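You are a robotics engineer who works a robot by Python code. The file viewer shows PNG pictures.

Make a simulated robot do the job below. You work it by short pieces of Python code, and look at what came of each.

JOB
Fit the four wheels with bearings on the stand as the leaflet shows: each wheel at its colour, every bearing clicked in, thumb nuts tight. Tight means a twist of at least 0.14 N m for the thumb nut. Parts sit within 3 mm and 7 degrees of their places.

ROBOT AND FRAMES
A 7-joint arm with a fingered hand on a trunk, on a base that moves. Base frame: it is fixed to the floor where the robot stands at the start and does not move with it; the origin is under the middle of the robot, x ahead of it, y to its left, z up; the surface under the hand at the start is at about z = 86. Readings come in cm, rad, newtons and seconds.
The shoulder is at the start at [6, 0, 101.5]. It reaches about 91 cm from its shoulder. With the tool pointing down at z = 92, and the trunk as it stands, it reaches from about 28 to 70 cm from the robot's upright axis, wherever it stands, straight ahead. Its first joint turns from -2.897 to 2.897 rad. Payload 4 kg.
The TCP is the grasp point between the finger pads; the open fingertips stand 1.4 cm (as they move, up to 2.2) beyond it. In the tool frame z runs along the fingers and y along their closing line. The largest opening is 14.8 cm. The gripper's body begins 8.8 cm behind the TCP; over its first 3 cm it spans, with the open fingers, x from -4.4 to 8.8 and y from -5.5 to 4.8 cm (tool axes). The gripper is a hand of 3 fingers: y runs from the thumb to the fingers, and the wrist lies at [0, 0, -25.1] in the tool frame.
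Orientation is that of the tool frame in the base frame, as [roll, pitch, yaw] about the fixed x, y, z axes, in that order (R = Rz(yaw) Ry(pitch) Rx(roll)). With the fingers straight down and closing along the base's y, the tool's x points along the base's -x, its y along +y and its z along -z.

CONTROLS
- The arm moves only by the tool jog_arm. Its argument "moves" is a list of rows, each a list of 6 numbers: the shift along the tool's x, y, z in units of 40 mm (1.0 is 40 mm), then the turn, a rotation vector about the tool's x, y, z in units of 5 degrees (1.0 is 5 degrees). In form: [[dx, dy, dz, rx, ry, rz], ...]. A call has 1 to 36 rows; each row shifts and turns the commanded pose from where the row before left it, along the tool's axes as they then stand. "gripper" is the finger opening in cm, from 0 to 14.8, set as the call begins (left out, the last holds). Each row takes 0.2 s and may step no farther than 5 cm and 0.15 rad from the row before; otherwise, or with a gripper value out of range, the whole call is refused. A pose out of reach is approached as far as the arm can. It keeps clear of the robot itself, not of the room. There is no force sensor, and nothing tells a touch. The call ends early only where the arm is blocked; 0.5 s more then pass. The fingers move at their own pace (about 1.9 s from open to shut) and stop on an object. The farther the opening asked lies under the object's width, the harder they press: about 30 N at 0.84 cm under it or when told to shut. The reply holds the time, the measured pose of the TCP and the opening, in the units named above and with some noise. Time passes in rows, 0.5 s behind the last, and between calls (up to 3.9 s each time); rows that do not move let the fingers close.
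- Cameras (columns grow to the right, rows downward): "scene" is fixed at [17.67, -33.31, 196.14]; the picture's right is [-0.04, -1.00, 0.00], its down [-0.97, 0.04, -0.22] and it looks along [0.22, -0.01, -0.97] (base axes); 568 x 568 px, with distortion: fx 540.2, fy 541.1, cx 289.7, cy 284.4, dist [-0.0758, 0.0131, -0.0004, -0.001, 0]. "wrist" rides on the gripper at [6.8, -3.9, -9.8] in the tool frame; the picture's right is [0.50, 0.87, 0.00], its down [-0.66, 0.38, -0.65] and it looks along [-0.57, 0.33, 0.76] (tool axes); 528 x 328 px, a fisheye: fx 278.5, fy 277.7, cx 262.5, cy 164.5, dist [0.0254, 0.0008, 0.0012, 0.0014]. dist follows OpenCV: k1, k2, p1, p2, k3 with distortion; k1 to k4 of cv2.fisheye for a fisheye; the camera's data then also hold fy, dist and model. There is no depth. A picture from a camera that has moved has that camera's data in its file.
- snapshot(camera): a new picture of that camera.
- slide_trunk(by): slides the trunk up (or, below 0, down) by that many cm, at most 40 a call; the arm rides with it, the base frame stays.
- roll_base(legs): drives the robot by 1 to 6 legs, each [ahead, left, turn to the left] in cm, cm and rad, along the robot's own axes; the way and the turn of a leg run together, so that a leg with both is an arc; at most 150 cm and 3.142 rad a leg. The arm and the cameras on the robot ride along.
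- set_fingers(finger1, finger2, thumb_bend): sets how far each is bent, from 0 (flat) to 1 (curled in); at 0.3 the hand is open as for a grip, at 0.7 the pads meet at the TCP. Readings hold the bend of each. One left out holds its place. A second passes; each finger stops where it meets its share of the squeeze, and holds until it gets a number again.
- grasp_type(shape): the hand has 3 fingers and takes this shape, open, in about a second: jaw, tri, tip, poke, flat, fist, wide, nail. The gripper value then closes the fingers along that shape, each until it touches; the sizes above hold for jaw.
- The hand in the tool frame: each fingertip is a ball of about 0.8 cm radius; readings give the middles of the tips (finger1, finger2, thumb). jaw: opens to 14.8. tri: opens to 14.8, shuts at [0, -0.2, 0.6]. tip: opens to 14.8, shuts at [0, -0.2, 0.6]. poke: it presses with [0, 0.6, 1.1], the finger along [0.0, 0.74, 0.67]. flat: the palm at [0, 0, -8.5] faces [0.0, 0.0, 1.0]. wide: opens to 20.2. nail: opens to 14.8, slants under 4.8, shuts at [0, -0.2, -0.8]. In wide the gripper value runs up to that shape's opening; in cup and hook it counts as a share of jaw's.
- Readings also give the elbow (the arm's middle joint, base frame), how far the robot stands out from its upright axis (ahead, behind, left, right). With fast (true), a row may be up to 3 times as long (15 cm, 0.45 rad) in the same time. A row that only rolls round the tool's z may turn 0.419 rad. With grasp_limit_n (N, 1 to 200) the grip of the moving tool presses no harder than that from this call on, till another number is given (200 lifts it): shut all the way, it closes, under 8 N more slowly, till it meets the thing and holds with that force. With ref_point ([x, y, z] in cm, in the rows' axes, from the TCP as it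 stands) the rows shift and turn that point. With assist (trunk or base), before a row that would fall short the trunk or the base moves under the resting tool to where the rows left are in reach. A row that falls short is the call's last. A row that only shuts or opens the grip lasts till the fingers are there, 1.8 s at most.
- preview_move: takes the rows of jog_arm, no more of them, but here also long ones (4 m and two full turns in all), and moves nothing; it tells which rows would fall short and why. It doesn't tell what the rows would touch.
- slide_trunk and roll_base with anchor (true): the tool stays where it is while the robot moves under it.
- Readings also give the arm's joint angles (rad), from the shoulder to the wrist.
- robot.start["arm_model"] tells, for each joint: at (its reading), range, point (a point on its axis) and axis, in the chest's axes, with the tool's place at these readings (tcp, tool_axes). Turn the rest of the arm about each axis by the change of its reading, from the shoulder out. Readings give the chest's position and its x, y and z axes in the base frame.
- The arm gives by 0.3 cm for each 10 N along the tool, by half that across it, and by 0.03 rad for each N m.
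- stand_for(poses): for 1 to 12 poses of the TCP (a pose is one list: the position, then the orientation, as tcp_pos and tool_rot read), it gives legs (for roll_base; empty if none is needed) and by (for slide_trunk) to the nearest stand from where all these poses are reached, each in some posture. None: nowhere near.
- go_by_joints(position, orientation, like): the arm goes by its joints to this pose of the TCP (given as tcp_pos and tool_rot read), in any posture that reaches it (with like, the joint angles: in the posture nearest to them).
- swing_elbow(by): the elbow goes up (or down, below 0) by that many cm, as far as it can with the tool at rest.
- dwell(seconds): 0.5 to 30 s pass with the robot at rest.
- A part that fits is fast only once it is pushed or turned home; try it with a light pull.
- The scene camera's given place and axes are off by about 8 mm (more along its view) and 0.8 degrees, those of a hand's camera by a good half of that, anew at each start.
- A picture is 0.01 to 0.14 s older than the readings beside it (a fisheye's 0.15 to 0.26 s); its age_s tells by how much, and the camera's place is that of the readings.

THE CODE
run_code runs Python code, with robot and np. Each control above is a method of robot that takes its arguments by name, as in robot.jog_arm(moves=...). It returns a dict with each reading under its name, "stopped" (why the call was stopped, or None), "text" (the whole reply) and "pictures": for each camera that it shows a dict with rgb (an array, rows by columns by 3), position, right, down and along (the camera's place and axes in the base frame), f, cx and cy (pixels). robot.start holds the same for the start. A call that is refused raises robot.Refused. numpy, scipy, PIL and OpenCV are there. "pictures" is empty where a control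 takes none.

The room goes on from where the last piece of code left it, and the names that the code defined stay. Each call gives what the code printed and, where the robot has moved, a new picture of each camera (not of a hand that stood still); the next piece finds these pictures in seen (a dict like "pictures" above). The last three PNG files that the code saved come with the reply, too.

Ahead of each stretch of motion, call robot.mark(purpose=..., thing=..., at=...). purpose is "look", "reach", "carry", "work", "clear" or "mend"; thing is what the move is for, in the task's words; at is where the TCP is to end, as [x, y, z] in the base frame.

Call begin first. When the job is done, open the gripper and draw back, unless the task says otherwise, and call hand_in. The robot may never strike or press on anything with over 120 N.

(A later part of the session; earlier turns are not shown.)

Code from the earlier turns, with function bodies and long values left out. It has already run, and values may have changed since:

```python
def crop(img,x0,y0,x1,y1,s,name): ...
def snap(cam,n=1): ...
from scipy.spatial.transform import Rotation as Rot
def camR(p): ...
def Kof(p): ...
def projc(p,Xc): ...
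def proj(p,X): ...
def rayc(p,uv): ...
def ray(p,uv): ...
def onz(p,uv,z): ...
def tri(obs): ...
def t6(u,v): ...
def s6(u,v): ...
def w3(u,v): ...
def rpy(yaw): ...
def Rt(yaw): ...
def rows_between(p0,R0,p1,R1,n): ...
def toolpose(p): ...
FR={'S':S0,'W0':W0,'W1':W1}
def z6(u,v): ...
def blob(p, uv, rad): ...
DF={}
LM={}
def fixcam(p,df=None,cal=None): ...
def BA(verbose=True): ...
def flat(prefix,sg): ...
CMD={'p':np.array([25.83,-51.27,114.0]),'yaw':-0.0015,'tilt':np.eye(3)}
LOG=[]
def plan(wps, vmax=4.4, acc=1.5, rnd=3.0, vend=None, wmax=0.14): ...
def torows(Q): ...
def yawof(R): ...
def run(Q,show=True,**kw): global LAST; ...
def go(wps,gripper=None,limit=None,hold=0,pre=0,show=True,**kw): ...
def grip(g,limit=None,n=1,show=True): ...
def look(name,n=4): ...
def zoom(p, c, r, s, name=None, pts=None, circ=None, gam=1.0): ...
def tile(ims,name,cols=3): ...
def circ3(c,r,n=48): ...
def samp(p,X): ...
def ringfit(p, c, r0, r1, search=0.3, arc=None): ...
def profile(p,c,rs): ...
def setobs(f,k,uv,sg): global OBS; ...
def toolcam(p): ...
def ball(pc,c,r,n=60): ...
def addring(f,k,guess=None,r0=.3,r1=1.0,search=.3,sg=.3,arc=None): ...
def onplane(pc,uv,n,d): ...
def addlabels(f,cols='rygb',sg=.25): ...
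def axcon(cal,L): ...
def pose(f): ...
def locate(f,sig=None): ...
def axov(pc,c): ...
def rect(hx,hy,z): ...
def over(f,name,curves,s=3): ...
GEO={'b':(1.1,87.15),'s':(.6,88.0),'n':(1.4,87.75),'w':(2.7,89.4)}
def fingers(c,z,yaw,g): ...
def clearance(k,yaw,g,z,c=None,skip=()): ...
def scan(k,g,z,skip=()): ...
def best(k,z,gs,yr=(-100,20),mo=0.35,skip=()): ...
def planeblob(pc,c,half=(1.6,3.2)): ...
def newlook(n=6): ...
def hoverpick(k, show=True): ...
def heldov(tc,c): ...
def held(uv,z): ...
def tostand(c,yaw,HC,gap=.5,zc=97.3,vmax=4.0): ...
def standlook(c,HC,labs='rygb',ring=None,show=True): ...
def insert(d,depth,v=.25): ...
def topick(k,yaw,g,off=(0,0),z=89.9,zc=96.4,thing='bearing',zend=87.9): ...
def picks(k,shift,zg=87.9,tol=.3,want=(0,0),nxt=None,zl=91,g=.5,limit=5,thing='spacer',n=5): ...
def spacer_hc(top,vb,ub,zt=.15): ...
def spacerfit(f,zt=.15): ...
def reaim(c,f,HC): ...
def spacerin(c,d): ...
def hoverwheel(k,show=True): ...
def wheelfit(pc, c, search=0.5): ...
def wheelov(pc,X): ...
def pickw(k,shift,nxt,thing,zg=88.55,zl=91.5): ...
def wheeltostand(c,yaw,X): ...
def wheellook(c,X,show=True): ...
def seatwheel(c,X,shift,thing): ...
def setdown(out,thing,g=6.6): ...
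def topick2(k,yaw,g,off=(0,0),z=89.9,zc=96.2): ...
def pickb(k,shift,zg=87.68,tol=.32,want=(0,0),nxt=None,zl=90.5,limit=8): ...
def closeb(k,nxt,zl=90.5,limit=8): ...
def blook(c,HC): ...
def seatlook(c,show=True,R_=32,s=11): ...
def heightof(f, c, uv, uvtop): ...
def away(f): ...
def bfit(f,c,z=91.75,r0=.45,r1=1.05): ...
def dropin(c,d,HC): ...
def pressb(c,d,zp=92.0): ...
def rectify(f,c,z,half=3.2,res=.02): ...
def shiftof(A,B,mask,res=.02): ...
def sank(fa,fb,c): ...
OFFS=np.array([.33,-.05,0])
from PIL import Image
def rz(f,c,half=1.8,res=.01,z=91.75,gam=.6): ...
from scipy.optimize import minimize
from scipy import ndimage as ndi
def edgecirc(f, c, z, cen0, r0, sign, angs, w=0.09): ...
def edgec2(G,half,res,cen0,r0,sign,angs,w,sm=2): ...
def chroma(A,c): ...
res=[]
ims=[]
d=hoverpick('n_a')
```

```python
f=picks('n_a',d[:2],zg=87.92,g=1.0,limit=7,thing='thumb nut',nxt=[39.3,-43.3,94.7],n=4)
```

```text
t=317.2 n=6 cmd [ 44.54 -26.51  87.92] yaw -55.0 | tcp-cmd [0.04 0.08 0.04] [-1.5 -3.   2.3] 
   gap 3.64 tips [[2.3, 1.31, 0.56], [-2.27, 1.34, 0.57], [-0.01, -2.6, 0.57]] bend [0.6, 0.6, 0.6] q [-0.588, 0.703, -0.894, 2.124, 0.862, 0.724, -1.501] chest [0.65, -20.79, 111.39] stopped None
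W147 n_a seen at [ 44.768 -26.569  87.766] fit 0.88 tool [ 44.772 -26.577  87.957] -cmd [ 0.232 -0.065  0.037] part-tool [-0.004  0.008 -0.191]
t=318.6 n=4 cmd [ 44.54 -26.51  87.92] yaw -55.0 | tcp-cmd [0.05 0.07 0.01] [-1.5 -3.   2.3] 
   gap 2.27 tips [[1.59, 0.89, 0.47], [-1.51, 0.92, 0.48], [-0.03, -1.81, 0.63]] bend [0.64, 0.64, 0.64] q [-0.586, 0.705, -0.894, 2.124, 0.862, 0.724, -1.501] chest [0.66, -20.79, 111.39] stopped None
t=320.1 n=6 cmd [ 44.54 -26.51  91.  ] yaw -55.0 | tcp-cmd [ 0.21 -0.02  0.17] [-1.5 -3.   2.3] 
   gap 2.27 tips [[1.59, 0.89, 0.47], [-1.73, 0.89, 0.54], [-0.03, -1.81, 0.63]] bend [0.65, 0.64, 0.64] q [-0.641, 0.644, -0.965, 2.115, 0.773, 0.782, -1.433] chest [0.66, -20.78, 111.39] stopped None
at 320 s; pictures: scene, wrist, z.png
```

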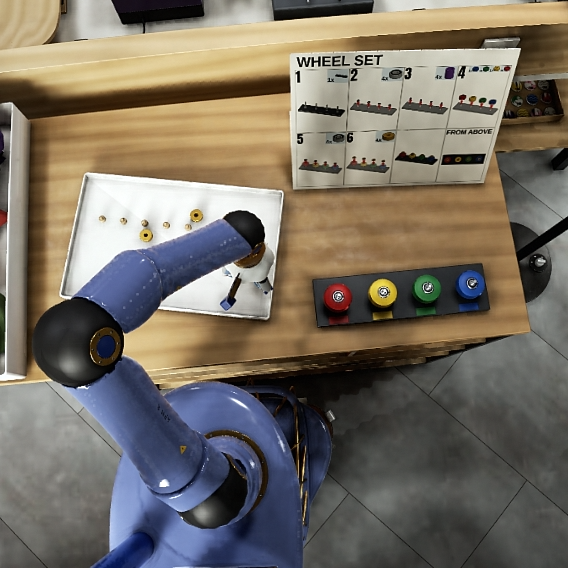

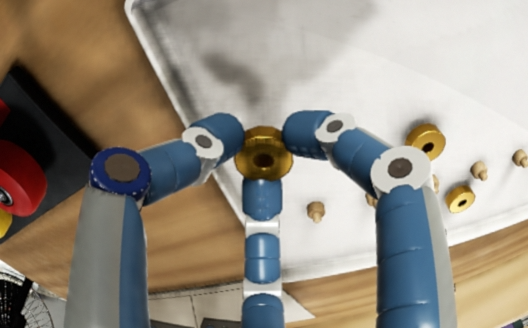

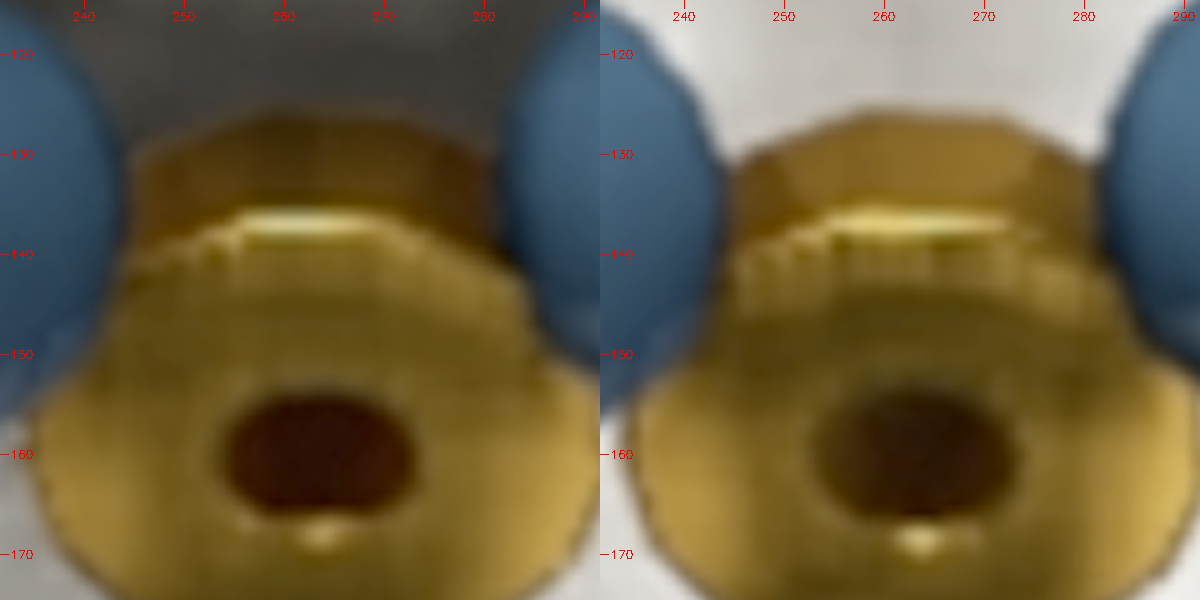

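```python
m=held((263.2,160.2),0.2); HC=np.r_[m[:2],1.5]; print(HC)
print(robot.start['arm_model'][6] if isinstance(robot.start['arm_model'],list) else robot.start['arm_model'])
Y0=np.radians(3); tgt=LM['ax_r_top']+[0,0,2.0]-OFFS
Q=[np.r_[tgt,Y0]]+[np.r_[tgt,Y0-i*.4] for i in range(1,16)]
r=robot.preview_move(moves=torows(np.array(Q))); print(r['text'])
```

```text
[-0.1    0.149  1.5  ]
{'at': [-0.76725, -0.36111, -1.38579, 1.55998, -0.35622, 1.64462, -2.20505], 'range': [[-2.86234, 2.86234], [-1.46608, 2.05949], [-2.56563, 2.56563], [0.03491, 2.56563], [-2.86234, 2.86234], [-2.00713, 2.00713], [-3.00197, 3.00197]], 'point': [[6.0, 0.0, -16.17], [6.0, 0.0, 0.02], [3.44, -2.48, 9.47], [0.39, -10.4, 31.75], [7.74, -17.39, 35.94], [25.41, -30.38, 37.59], [25.41, -30.39, 30.59]], 'axis': [[0.0, 0.0, -1.0], [-0.6942, 0.7198, 0.0], [-0.2543, -0.2453, 0.9355], [0.5342, 0.7707, 0.3473], [0.8034, -0.5907, 0.0752], [0.5924, 0.8057, -0.0004], [0.001, -0.0012, -1.0]], 'slides': [False, False, False, False, False, False, False], 'tcp': [25.43, -30.41, 12.52], 'tool_axes': [[-1.0, -0.0003, -0.001], [-0.0003, 1.0, -0.0012], [0.001, -0.0012, -1.0]]}
every row is in reach
fingertips at the last pose, as now bent (base frame): [[37.4, -43.0, 94.7], [40.5, -41.9, 94.7], [39.8, -45.0, 94.6]]
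at 320 s; pictures: scene, wrist
```

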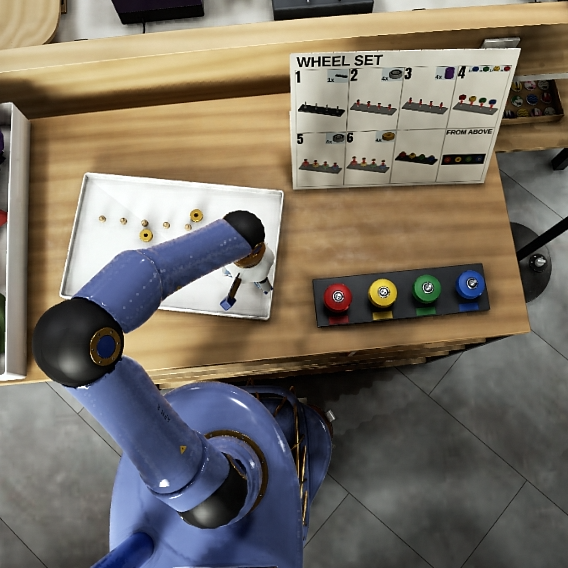

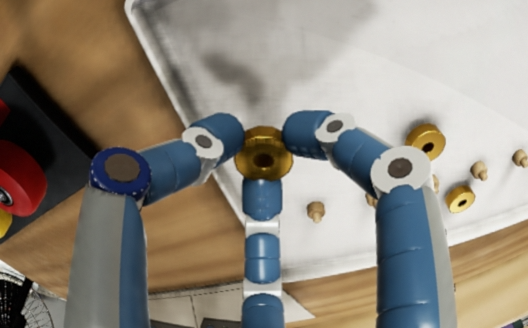

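```python
ims=[]
for f in ['W147','W148','W149']:
    tc=toolcam(FR[f]); 
    ims.append(zoom(FR[f],(263,153),36,7,gam=.8,circ=[proj(tc,circ3(np.array([0,0,.2]),1.3)),proj(tc,circ3(np.array([0,0,.2]),.42)),proj(tc,circ3(np.array([0,0,1.0]),1.3))]))
    print(proj(tc,np.array([0,0,.2])))
tile(ims,'z.png')
```

```text
[[261.411 157.473]]
[[261.411 157.473]]
[[261.411 157.473]]
at 320 s; pictures: z.png
```

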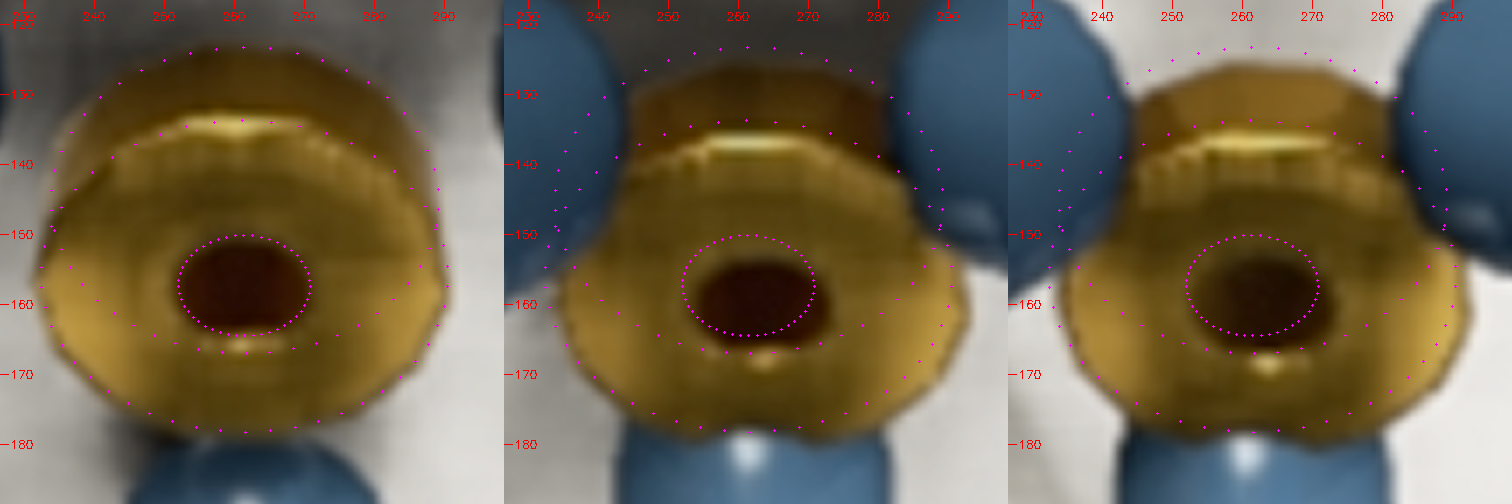

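```python
HC=np.array([-.09,.14,1.5]); OFFS=np.array([.27,-.05,0])
def nlook(c,HC,show=True):
    f,d=standlook(c,HC,show=False); pc=fixcam(FR[f],DF.get(f)); tc=toolcam(FR[f]); a=LM[f'ax_{c}_top']
    if show: zoom(FR[f],(263,135),50,7,'z.png',gam=.6,circ=axov(pc,c)[:1]+[proj(pc,circ3(np.r_[a[:2],91.7],1.1)),proj(tc,circ3(HC-[0,0,1.3],1.3))])
    return f,d
tostand('r',np.radians(3),HC,gap=.45,zc=96.4); f,d=nlook('r',HC)
```

```text
t=323.1 n=14 cmd [ 38.95 -43.4   95.1 ] yaw 3.0 | tcp-cmd [ 0.11 -0.02 -0.02] [ 0.7 -3.  -1.8] 
   gap 2.45 tips [[1.59, 0.89, 0.47], [-1.73, 0.89, 0.54], [-0.04, -1.75, 0.53]] bend [0.65, 0.64, 0.64] q [-0.084, 0.492, -0.836, 2.049, 0.506, 0.813, -2.677] chest [0.6, -20.81, 111.44] stopped None
W150 tool [ 39.133 -43.496  95.038] -cmd [ 0.186 -0.1   -0.059] tilt [-0.  -1.  -0.9] res {'lab_r': [-0.0, 0.1]}
axle-part (base) [ 0.083  0.05  -0.391]
at 323 s; pictures: scene, wrist, z.png
```

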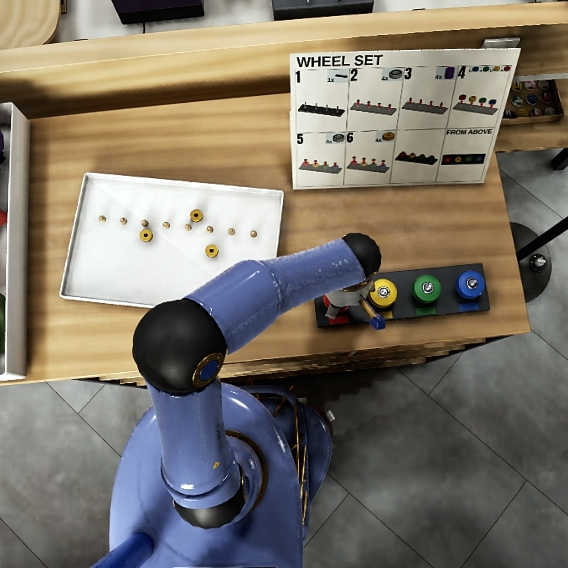

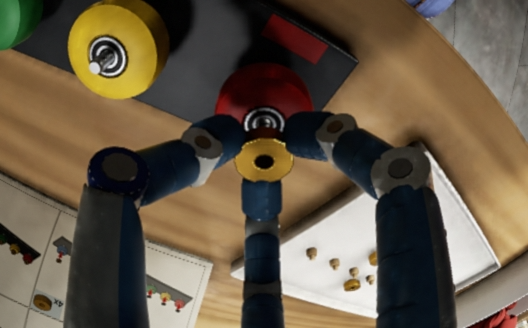

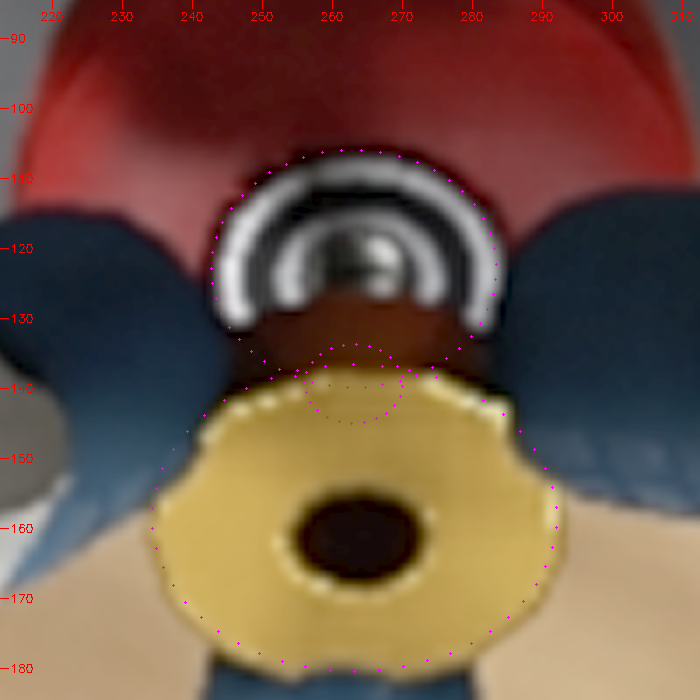

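```python
m=held((263.6,160.8),0.2); HC=np.r_[m[:2],1.5]; print(HC); d=reaim('r',f,HC)
robot.mark(purpose='work',thing='thumb nut',at=[39.3,-43.3,94.4])
insert(d,.35,v=.2); f,d=nlook('r',HC)
```

```text
[-0.122  0.183  1.5  ]
d [ 0.053  0.006 -0.391]
t=324.3 n=5 cmd [ 39.   -43.39  94.36] yaw 3.0 | tcp-cmd [ 0.25 -0.11  0.05] [ 0.7 -3.  -1.8] 
   gap 2.39 tips [[1.59, 0.89, 0.47], [-1.73, 0.89, 0.54], [-0.04, -1.75, 0.53]] bend [0.65, 0.64, 0.64] q [-0.072, 0.506, -0.822, 2.053, 0.52, 0.798, -2.686] chest [0.6, -20.81, 111.44] stopped None
W151 tool [ 39.171 -43.455  94.408] -cmd [ 0.171 -0.065  0.052] tilt [-0.5 -0.7 -2.4] res {'lab_r': [0.1, 0.1]}
axle-part (base) [ 0.015 -0.035  0.239]
at 324 s; pictures: scene, wrist, z.png
```

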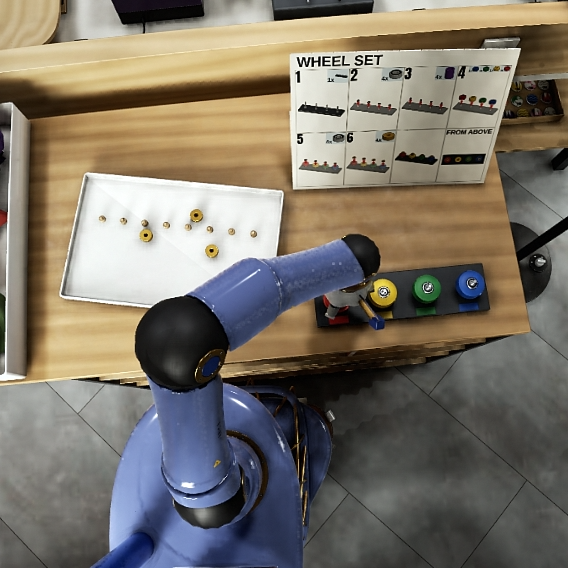

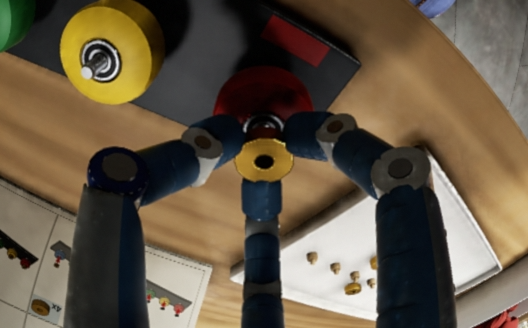

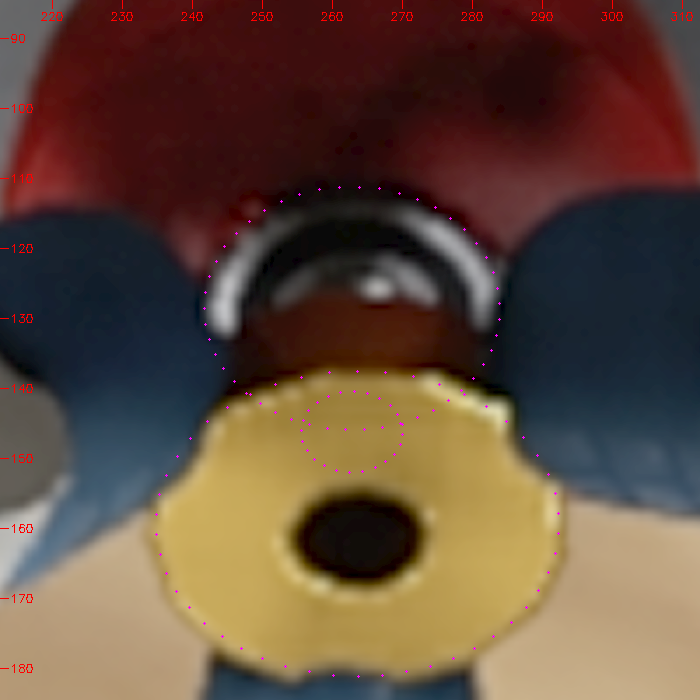

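```python
p=CMD['p'].copy(); Y=CMD['yaw']
go([(p[0],p[1],p[2]-.5,Y,.2)],hold=1); f,d=nlook('r',HC)
```

```text
t=325.2 n=4 cmd [ 39.   -43.39  93.86] yaw 3.0 | tcp-cmd [ 0.2  -0.03 -0.01] [-1.4 -3.1 -1.8] 
   gap 2.24 tips [[1.59, 0.89, 0.47], [-1.73, 0.89, 0.54], [-0.05, -1.68, 0.49]] bend [0.64, 0.64, 0.64] q [-0.063, 0.515, -0.808, 2.058, 0.531, 0.782, -2.693] chest [0.6, -20.81, 111.44] stopped None
W152 tool [ 39.214 -43.46   93.781] -cmd [ 0.215 -0.07  -0.075] tilt [-1.3 -0.9 -1.9] res {'lab_r': [-0.0, 0.0]}
axle-part (base) [-0.029 -0.028  0.866]
at 325 s; pictures: scene, wrist, z.png
```

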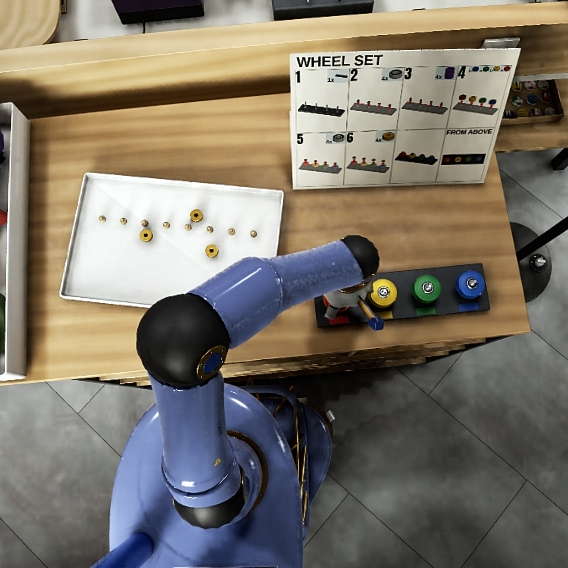

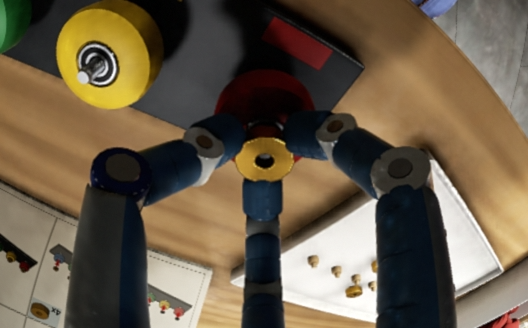

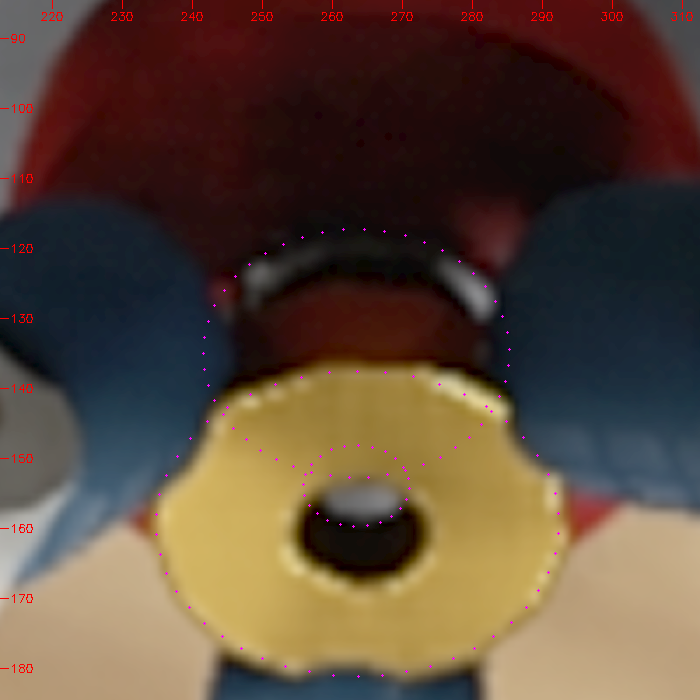

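```python
p=CMD['p'].copy(); Y=CMD['yaw']
go([(p[0],p[1],p[2]-.5,Y,.2)],hold=1); f,d=nlook('r',HC)
```

```text
t=326.1 n=4 cmd [ 39.   -43.39  93.36] yaw 3.0 | tcp-cmd [ 0.23 -0.19  0.15] [-1.4 -3.1 -1.8] 
   gap 2.24 tips [[1.59, 0.89, 0.47], [-1.73, 0.89, 0.54], [-0.05, -1.68, 0.49]] bend [0.64, 0.64, 0.64] q [-0.056, 0.52, -0.801, 2.058, 0.536, 0.777, -2.698] chest [0.57, -20.79, 111.45] stopped None
W153 tool [ 39.223 -43.465  93.533] -cmd [ 0.223 -0.075  0.176] tilt [-0.  -1.6 -1.2] res {'lab_r': [-0.0, 0.1]}
axle-part (base) [-0.038 -0.025  1.115]
at 326 s; pictures: scene, wrist, z.png
```

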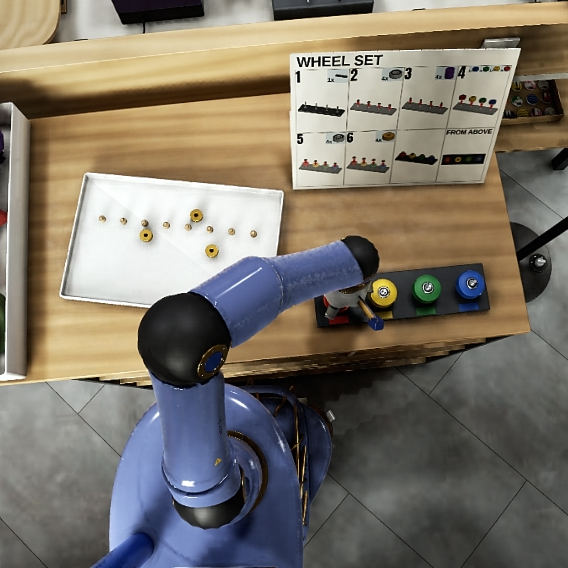

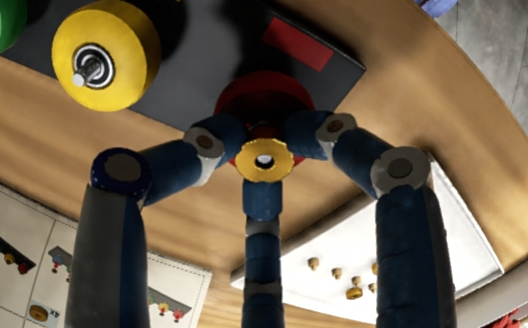

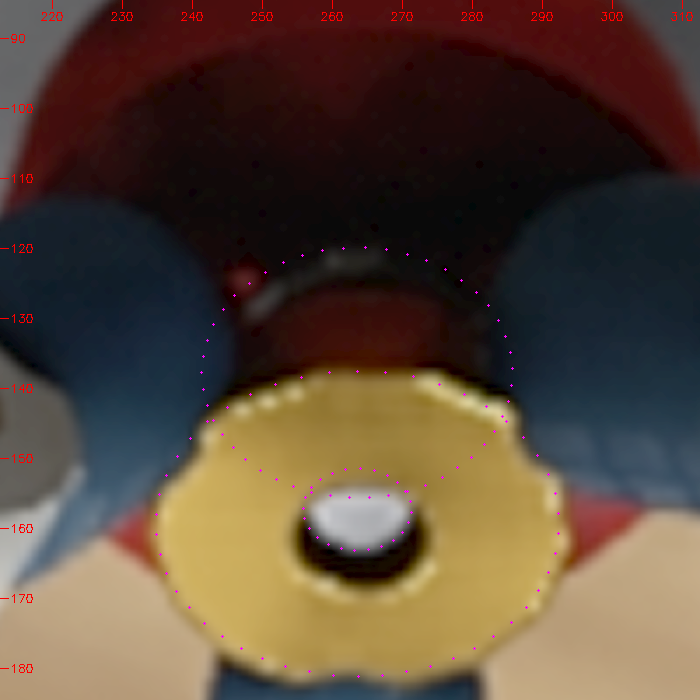

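```python
def prof(total,wmax=.40,acc=.13,wend=None):
    # angles of the rows of a smooth roll
    n=1
    while True:
        w=np.array([min(wmax,acc*(i+1),acc*(n-i) if wend is None else wend+acc*(n-1-i)) for i in range(n)])
        if w.sum()>=abs(total): return np.cumsum(w*total/w.sum())
        n+=1
def axpose(c,yaw,HC,z): return np.r_[(LM[f'ax_{c}_top']-Rt(yaw)@np.r_[HC[:2],0]-OFFS)[:2],z,yaw]
def roll(c,yaw1,HC,z1=None,wmax=.40,acc=.13,hold=0,pre=0,HC0=None,wend=None,**kw):
    y0=CMD['yaw']; z0=CMD['p'][2]; z1=z0 if z1 is None else z1; A=prof(yaw1-y0,wmax,acc,wend); e=CMD['p'][:2]-axpose(c,y0,HC,z0)[:2]
    Q=[]
    for i,a in enumerate(A):
        s=a/(yaw1-y0); q=axpose(c,y0+a,HC,z0+(z1-z0)*s); q[:2]+=e*max(0,1-(i+1)/5 if len(A)>=5 else 1-s); Q.append(q)
    Q=[np.r_[CMD['p'],CMD['yaw']]]*pre+Q+[Q[-1]]*hold
    try: return run(Q,**kw)
    except robot.Refused as ex:
        print('refused:',str(ex)[:150]); return run(Q,fast=True,**kw)
m=held((264.2,160.5),0.2); HC=np.r_[m[:2],1.5]; print(HC); OFFS=np.array([.24,-.06,0])
print(axpose('r',CMD['yaw'],HC,93.36),CMD)
roll('r',np.radians(-322),HC,z1=93.26,wmax=.36)
f=newlook(8); tile([zoom(FR[x],(264,150),38,8,gam=.7) for x in ('W153',f)],'z.png'); print(pose(f)[0])
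```

```text
[-0.093  0.197  1.5  ]
[ 38.977 -43.443  93.36    0.052] {'p': array([ 38.999, -43.39 ,  93.357]), 'yaw': np.float64(0.05235987755982989), 'tilt': array([[1., 0., 0.],
       [0., 1., 0.],
       [0., 0., 1.]])}
t=330.1 n=18 cmd [ 39.11 -43.45  93.26] yaw -322.0 | tcp-cmd [0.22 0.01 0.05] [-1.  -4.6  4.4] 
   gap 2.34 tips [[1.58, 0.97, 0.44], [-1.69, 0.95, 0.52], [-0.05, -1.68, 0.49]] bend [0.64, 0.64, 0.64] q [-0.417, 1.285, -1.593, 2.056, 1.309, 1.457, 2.417] chest [0.57, -20.8, 111.45] stopped None
[ 39.425 -43.639  93.474]
at 330 s; pictures: scene, wrist, z.png
```

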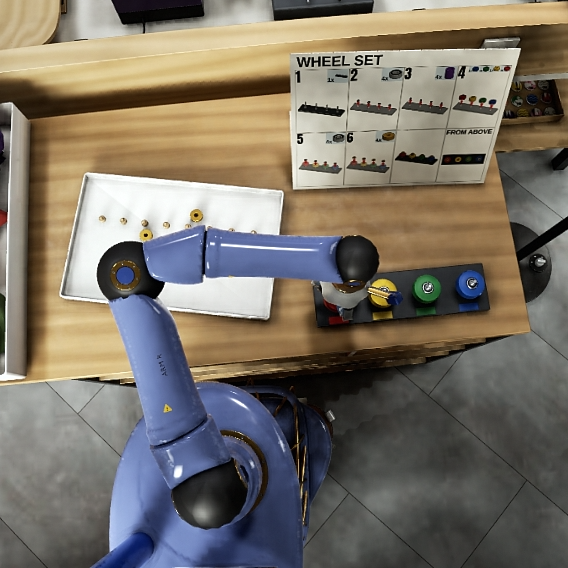

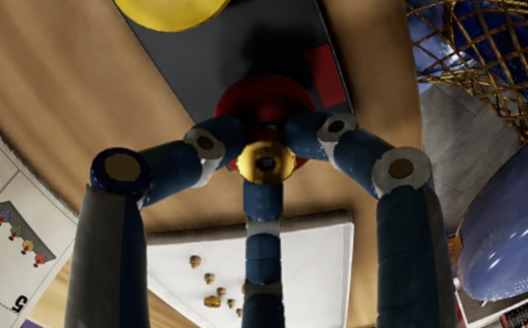

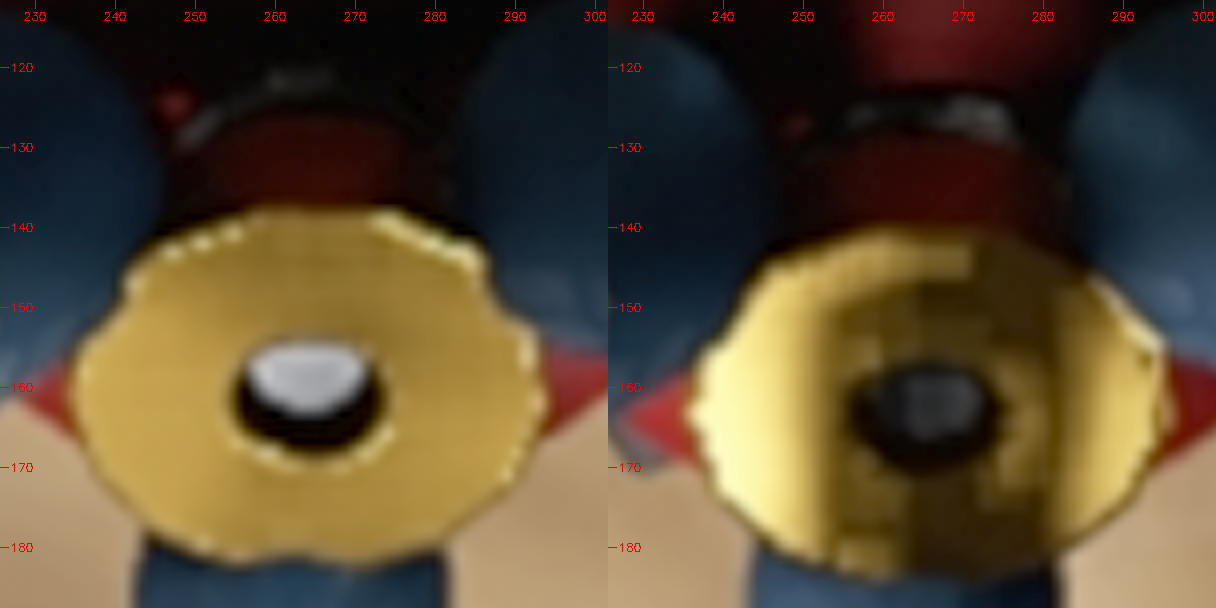

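```python
f=newlook(16); tile([zoom(FR[x],(264.5,162),16,20,gam=g) for x,g in (('W153',.7),(f,.4))],'z.png'); print(pose(f)[0], LAST['elbow'] if 'elbow' in LAST else LAST.keys())
```

```text
[ 39.425 -43.639  93.474] [37.57, -11.01, 121.02]
at 330 s; pictures: z.png
```

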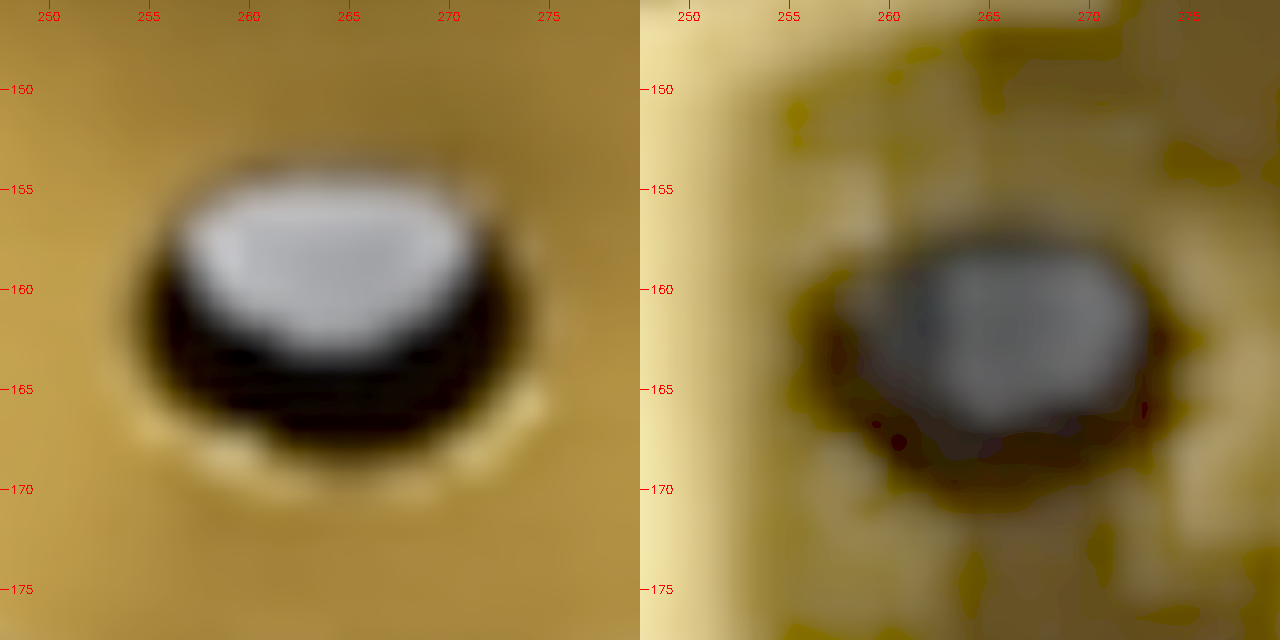

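```python
H0=np.array([-.02,.08,1.5])
Q=[axpose('r',np.radians(a),H0,93.35) for a in list(np.linspace(-322,20,16))+list(np.linspace(20,-345,17))]
print(robot.preview_move(moves=torows(np.array(Q)))['text'])
roll('r',np.radians(15),H0,z1=93.38,gripper=3.4,pre=1,wmax=.41,acc=.16)
f=newlook(8); a=zoom(FR[f],(264,155),45,7,'z.png',gam=.6); print(pose(f)[0])
```

```text
every row is in reach
fingertips at the last pose, as now bent (base frame): [[37.5, -42.8, 92.8], [40.6, -41.9, 92.8], [39.7, -45.0, 92.8]]
t=335.3 n=18 cmd [ 39.06 -43.32  93.38] yaw 15.0 | tcp-cmd [0.23 0.02 0.  ] [0.3 1.1 4.8] 
   gap 3.33 tips [[2.07, 1.21, 0.57], [-2.08, 1.24, 0.68], [0.02, -2.54, 0.55]] bend [0.61, 0.61, 0.61] q [0.04, 0.482, -0.677, 2.056, 0.442, 0.747, -2.829] chest [0.53, -20.69, 111.34] stopped None
[ 39.309 -43.443  93.358]
at 335 s; pictures: scene, wrist, z.png
```

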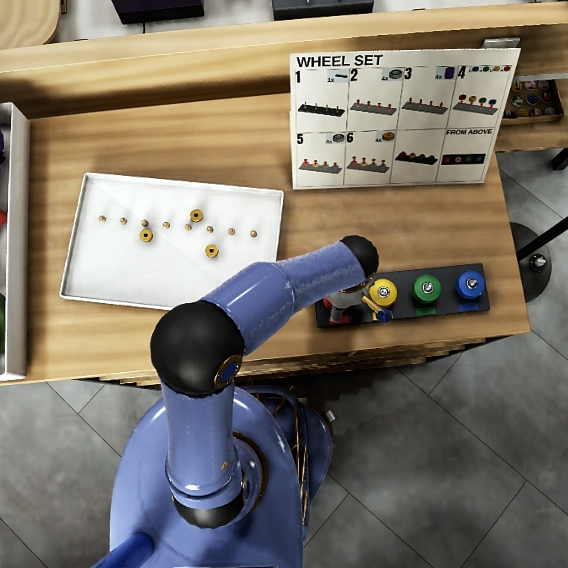

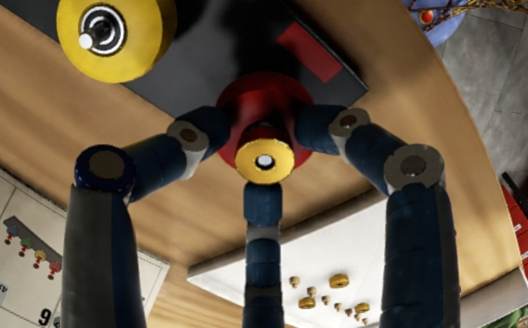

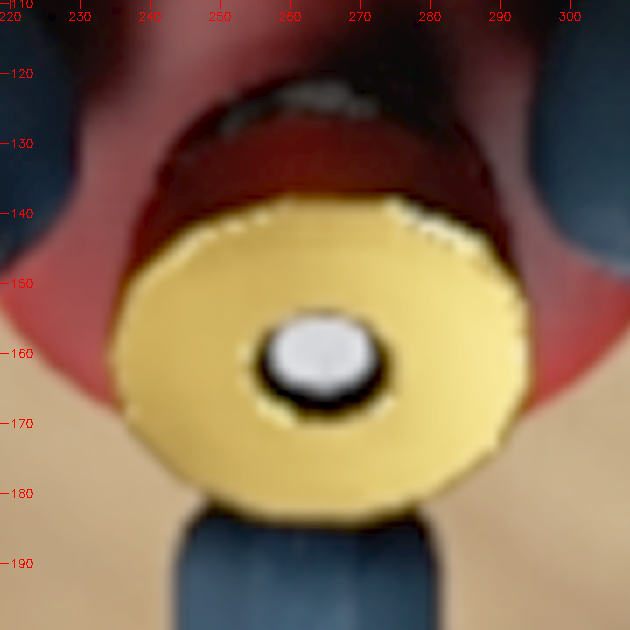

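```python
fR=[f]; print(held((264.5,161),.07))
H1=np.array([-.03,.12,1.5])
roll('r',np.radians(-340),H1,z1=93.27,gripper=1.0,grasp_limit_n=8,pre=2,wmax=.40)
f=newlook(12); tile([zoom(FR[f],(264,155),45,7,gam=.6),zoom(FR[f],(264.5,162),16,20,gam=.5)],'z.png'); print(pose(f)[0])
```

```text
[-0.015  0.167  0.07 ]
t=340.2 n=20 cmd [ 39.07 -43.36  93.27] yaw -340.0 | tcp-cmd [0.22 0.04 0.04] [-2.8  0.   3.5] 
   gap 2.36 tips [[1.68, 0.85, 0.55], [-1.58, 0.9, 0.45], [-0.05, -1.87, 0.52]] bend [0.64, 0.65, 0.64] q [-0.422, 1.286, -1.595, 2.058, 1.307, 1.457, 2.735] chest [0.53, -20.69, 111.34] stopped None
[ 39.323 -43.491  93.188]
at 340 s; pictures: scene, wrist, z.png
```

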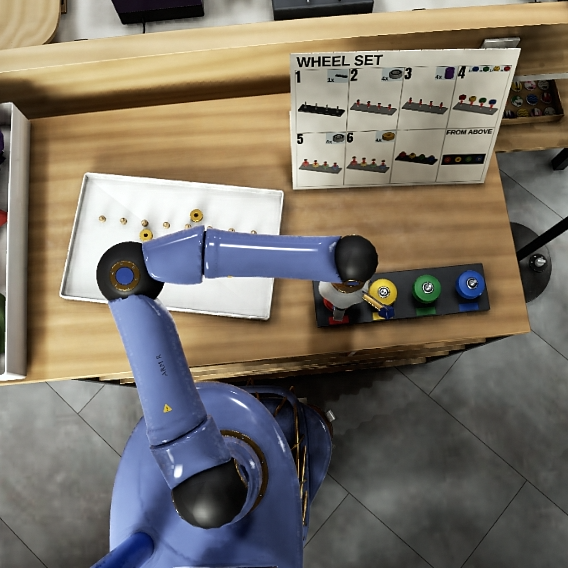

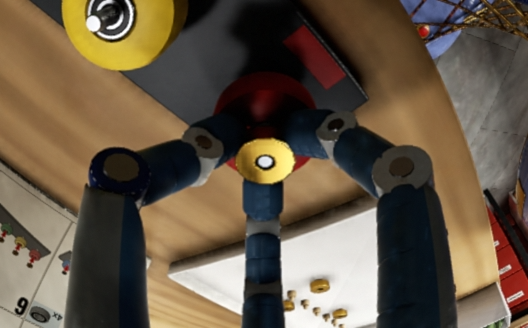

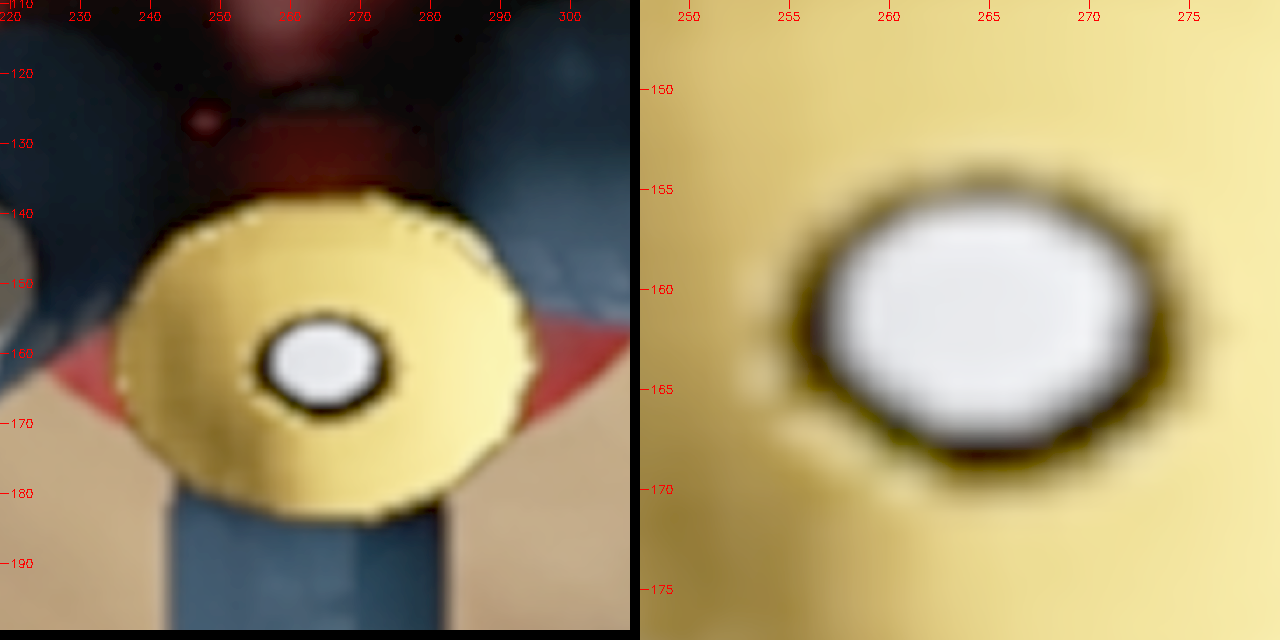

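```python
fR.append(f)
def twist(r=None):
    r=r or LAST; T=np.array(r['fingertips']); az=np.degrees(np.arctan2(T[:,1],T[:,0]))-np.array([30,150,-90])
    Rm=Rot.from_euler('xyz',r['tool_rot']).as_matrix(); er=Rot.from_matrix(Rm@Rt(CMD['yaw']).T).as_rotvec()[2]*1000
    return az.mean(),er
roll('r',np.radians(15),H0,z1=93.27,gripper=3.3,pre=1,wmax=.41,acc=.16)
f=newlook(8); fR.append(f)
for i,a in enumerate([-105,-225,-340]):
    kw=dict(gripper=1.0,grasp_limit_n=8,pre=2) if i==0 else {}
    roll('r',np.radians(a),H1,z1=93.27-.04*(i+1),wmax=.40,**kw); f=newlook(8); fR.append(f); az,er=twist(); print('twist',round(az,1),round(er,1))
    if az<-3.5 or er>8: break
tile([zoom(FR[x],(264,155),45,5,gam=.6) for x in fR[1:]],'z.png')
```

```text
t=345.0 n=18 cmd [ 39.06 -43.32  93.27] yaw 15.0 | tcp-cmd [0.23 0.02 0.05] [-0.7  5.   3.8] 
   gap 3.29 tips [[2.05, 1.25, 0.58], [-2.12, 1.25, 0.58], [0.01, -2.34, 0.61]] bend [0.61, 0.61, 0.61] q [0.045, 0.489, -0.665, 2.054, 0.438, 0.744, -2.822] chest [0.64, -20.85, 111.61] stopped None
t=347.8 n=10 cmd [ 38.95 -43.18  93.23] yaw -105.0 | tcp-cmd [ 0.28 -0.1  -0.13] [-1.1 -0.3  0. ] 
   gap 2.45 tips [[1.63, 0.85, 0.52], [-1.81, 0.89, 0.48], [0.03, -1.94, 0.38]] bend [0.65, 0.64, 0.63] q [-0.279, 0.705, -1.119, 2.066, 0.831, 0.911, -1.051] chest [0.64, -20.88, 111.61] stopped None
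twist 0.7 0.0
t=349.7 n=8 cmd [ 39.17 -43.18  93.19] yaw -225.0 | tcp-cmd [ 0.1  -0.07  0.06] [-4.7  0.4  1.4] 
   gap 2.42 tips [[1.63, 0.85, 0.52], [-1.62, 1.01, 0.53], [0.04, -1.81, 0.43]] bend [0.65, 0.64, 0.64] q [-0.414, 1.051, -1.431, 2.061, 1.152, 1.218, 0.82] chest [0.63, -20.8, 111.64] stopped None
twist -1.0 1.4
t=351.6 n=8 cmd [ 39.07 -43.36  93.15] yaw -340.0 | tcp-cmd [ 0.19 -0.11 -0.05] [-5.3  1.2  0.5] 
   gap 2.48 tips [[1.69, 0.87, 0.56], [-1.69, 0.86, 0.56], [0.04, -1.81, 0.43]] bend [0.65, 0.65, 0.63] q [-0.424, 1.279, -1.587, 2.058, 1.302, 1.443, 2.744] chest [0.59, -20.88, 111.41] stopped None
twist 0.5 0.5
at 352 s; pictures: scene, wrist, z.png
```

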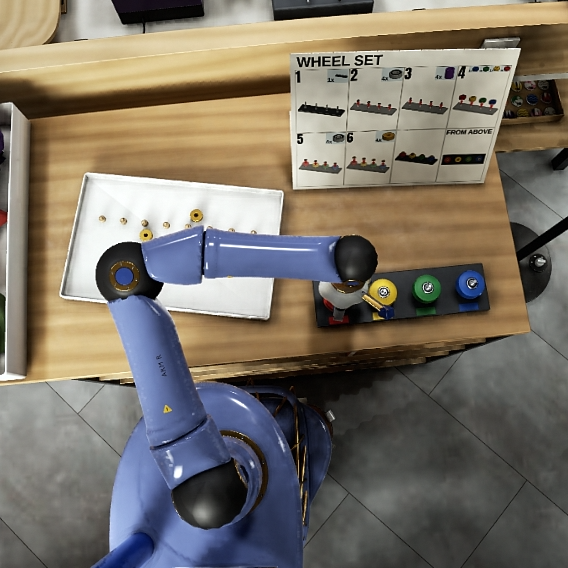

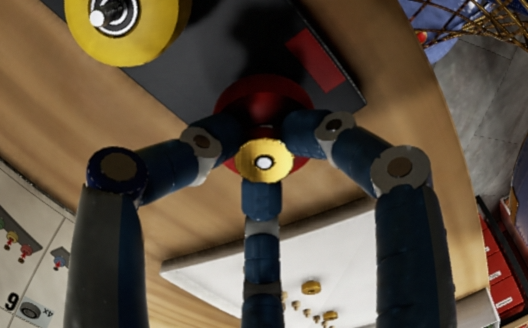

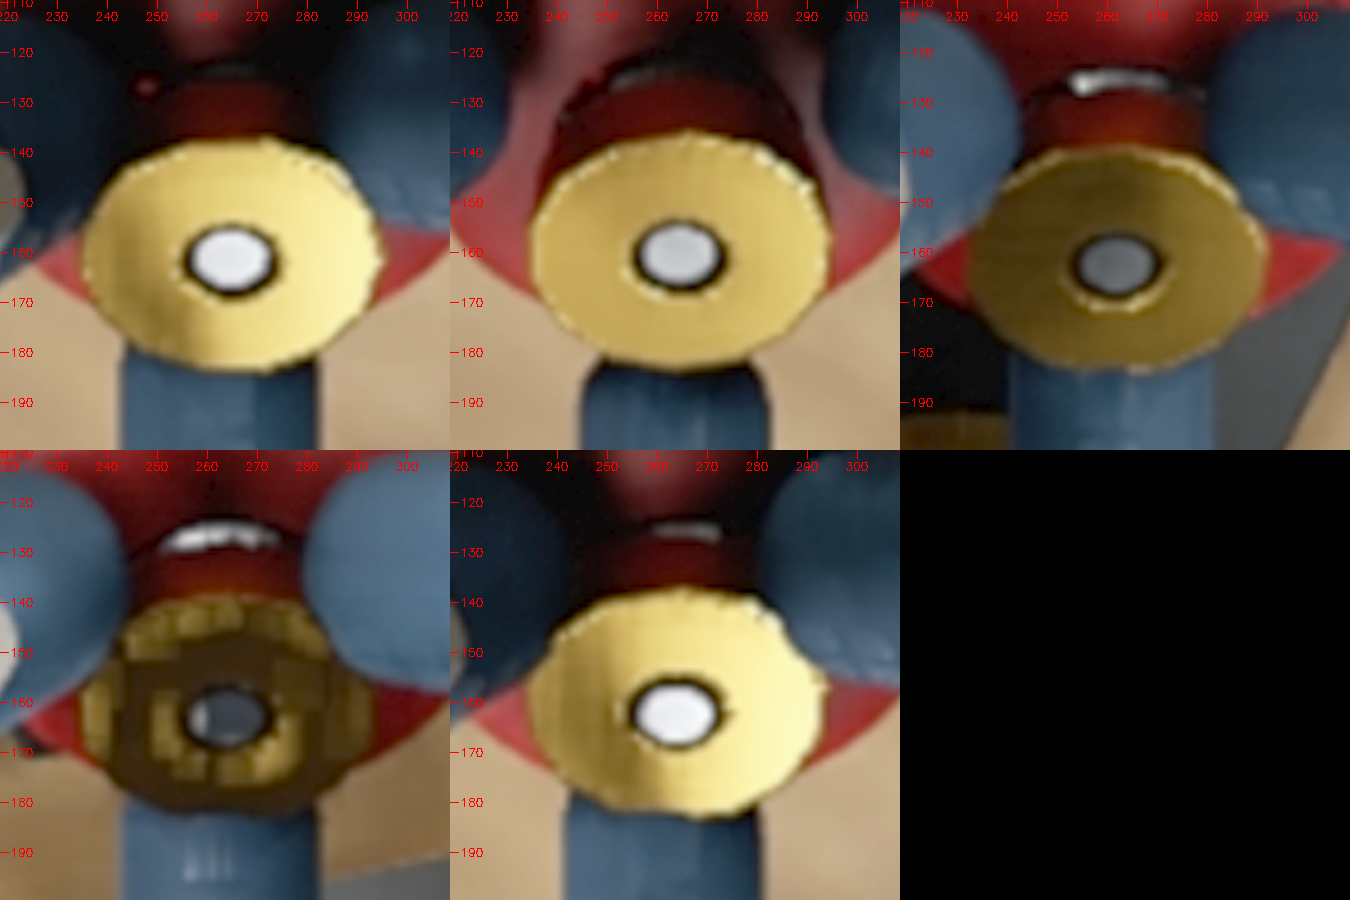

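```python
def nutfit(f,z0=.12,c0=(-.03,.15),ret=False):
    tc=toolcam(FR[f]); res=.01; g=np.arange(-2,2,res); Yg,Xg=np.meshgrid(g,g,indexing='ij')
    A=samp(tc,np.stack([Xg.ravel(),Yg.ravel(),np.full(Xg.size,z0)],1)).reshape(len(g),len(g),3).astype(float)
    Lg=np.sqrt(np.clip(A,0,None)+8); gx=np.stack([ndi.gaussian_filter(Lg[...,k],2,order=(0,1)) for k in range(3)],-1); gy=np.stack([ndi.gaussian_filter(Lg[...,k],2,order=(1,0)) for k in range(3)],-1)
    an=np.radians(np.arange(0,360,1.5))
    def S(M,x,y): return np.stack([ndi.map_coordinates(M[...,k],[(y+2)/res,(x+2)/res],order=1) for k in range(3)],-1)
    def score(v):
        rel=(an-v[3])%(np.pi/6)-np.pi/12; r=v[2]*np.cos(np.pi/12)/np.cos(rel); x=v[0]+r*np.cos(an); y=v[1]+r*np.sin(an); n=an-rel
        G=np.linalg.norm(S(gx,x,y)*np.cos(n)[:,None]+S(gy,x,y)*np.sin(n)[:,None],axis=1); return np.sqrt(G+.02).mean()
    b=max(((score([c0[0]+a,c0[1]+b_,R,0.1]),a,b_,R) for a in np.arange(-.24,.25,.04) for b_ in np.arange(-.24,.25,.04) for R in (1.28,1.32)))
    out=[]
    for ph in np.radians([0,7.5,15,22.5]):
        x0=np.array([c0[0]+b[1],c0[1]+b[2],b[3],ph]); s=minimize(lambda v:-score(v),x0,method='Nelder-Mead',options={'initial_simplex':[x0]+[x0+np.eye(4)[i]*[.02,.02,.02,.06][i] for i in range(4)],'xatol':1e-3,'fatol':1e-6}); out.append((s.fun,s.x))
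    v=min(out,key=lambda o:o[0])[1]; v[3]%=np.pi/6
    anti=score(v+[0,0,0,np.pi/12])
    # tip: grey disc
    r_=np.hypot(Xg-v[0],Yg-v[1]); Bc=ndi.gaussian_filter(A[...,2],1.5); ang=np.radians(np.arange(0,360,6)); 
    def sc2(c):
        x=c[0]+.345*np.cos(ang); y=c[1]+.345*np.sin(ang); o=lambda k:np.sqrt(np.clip(ndi.map_coordinates(Bc,[(c[1]+k*np.sin(ang)+2)/res,(c[0]+k*np.cos(ang)+2)/res],order=1),0,None)+8); return (o(.30)-o(.40)).mean()
    b=max((sc2((v[0]+a,v[1]+b_)),v[0]+a,v[1]+b_) for a in np.arange(-.25,.26,.03) for b_ in np.arange(-.25,.26,.03)); s=minimize(lambda c:-sc2(c),b[1:],method='Nelder-Mead',options={'xatol':1e-3})
    cp=np.array(tc['position']); aw=(v[:2]-cp[:2])/(z0-cp[2]); pr=(s.x-v[:2])@aw/(aw@aw)
    print(f,'nut centre',v[:2].round(3),'R',v[2].round(3),'phase(tool)',np.degrees(v[3]).round(1),'conf',round(score(v)/anti,3),'tip out',round(pr,3))
    return v,pr
for x in ['W149','W150','W153','W154']+fR: nutfit(x)
print(fR)
```

```text
W149 nut centre [-0.102  0.159] R 1.344 phase(tool) 8.7 conf 1.052 tip out 0.298
W150 nut centre [-0.081  0.195] R 1.363 phase(tool) 23.3 conf 1.009 tip out 0.534
W153 nut centre [-0.071  0.203] R 1.354 phase(tool) 17.1 conf 1.026 tip out -0.263
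W154 nut centre [-0.189  0.309] R 1.331 phase(tool) 13.4 conf 1.041 tip out -0.243
W156 nut centre [-0.111  0.214] R 1.382 phase(tool) 4.0 conf 1.021 tip out -0.109
W157 nut centre [-0.102  0.215] R 1.389 phase(tool) 14.3 conf 1.013 tip out -0.024
W158 nut centre [-0.045  0.183] R 1.376 phase(tool) 14.1 conf 1.02 tip out -0.013
W159 nut centre [-0.3    0.163] R 1.353 phase(tool) 25.5 conf 1.02 tip out -0.132
W160 nut centre [-0.197  0.238] R 1.347 phase(tool) 16.2 conf 1.026 tip out -0.019
W161 nut centre [-0.106  0.175] R 1.356 phase(tool) 10.9 conf 1.027 tip out 0.055
['W156', 'W157', 'W158', 'W159', 'W160', 'W161']
at 352 s; pictures: none, as the robot has not moved
```

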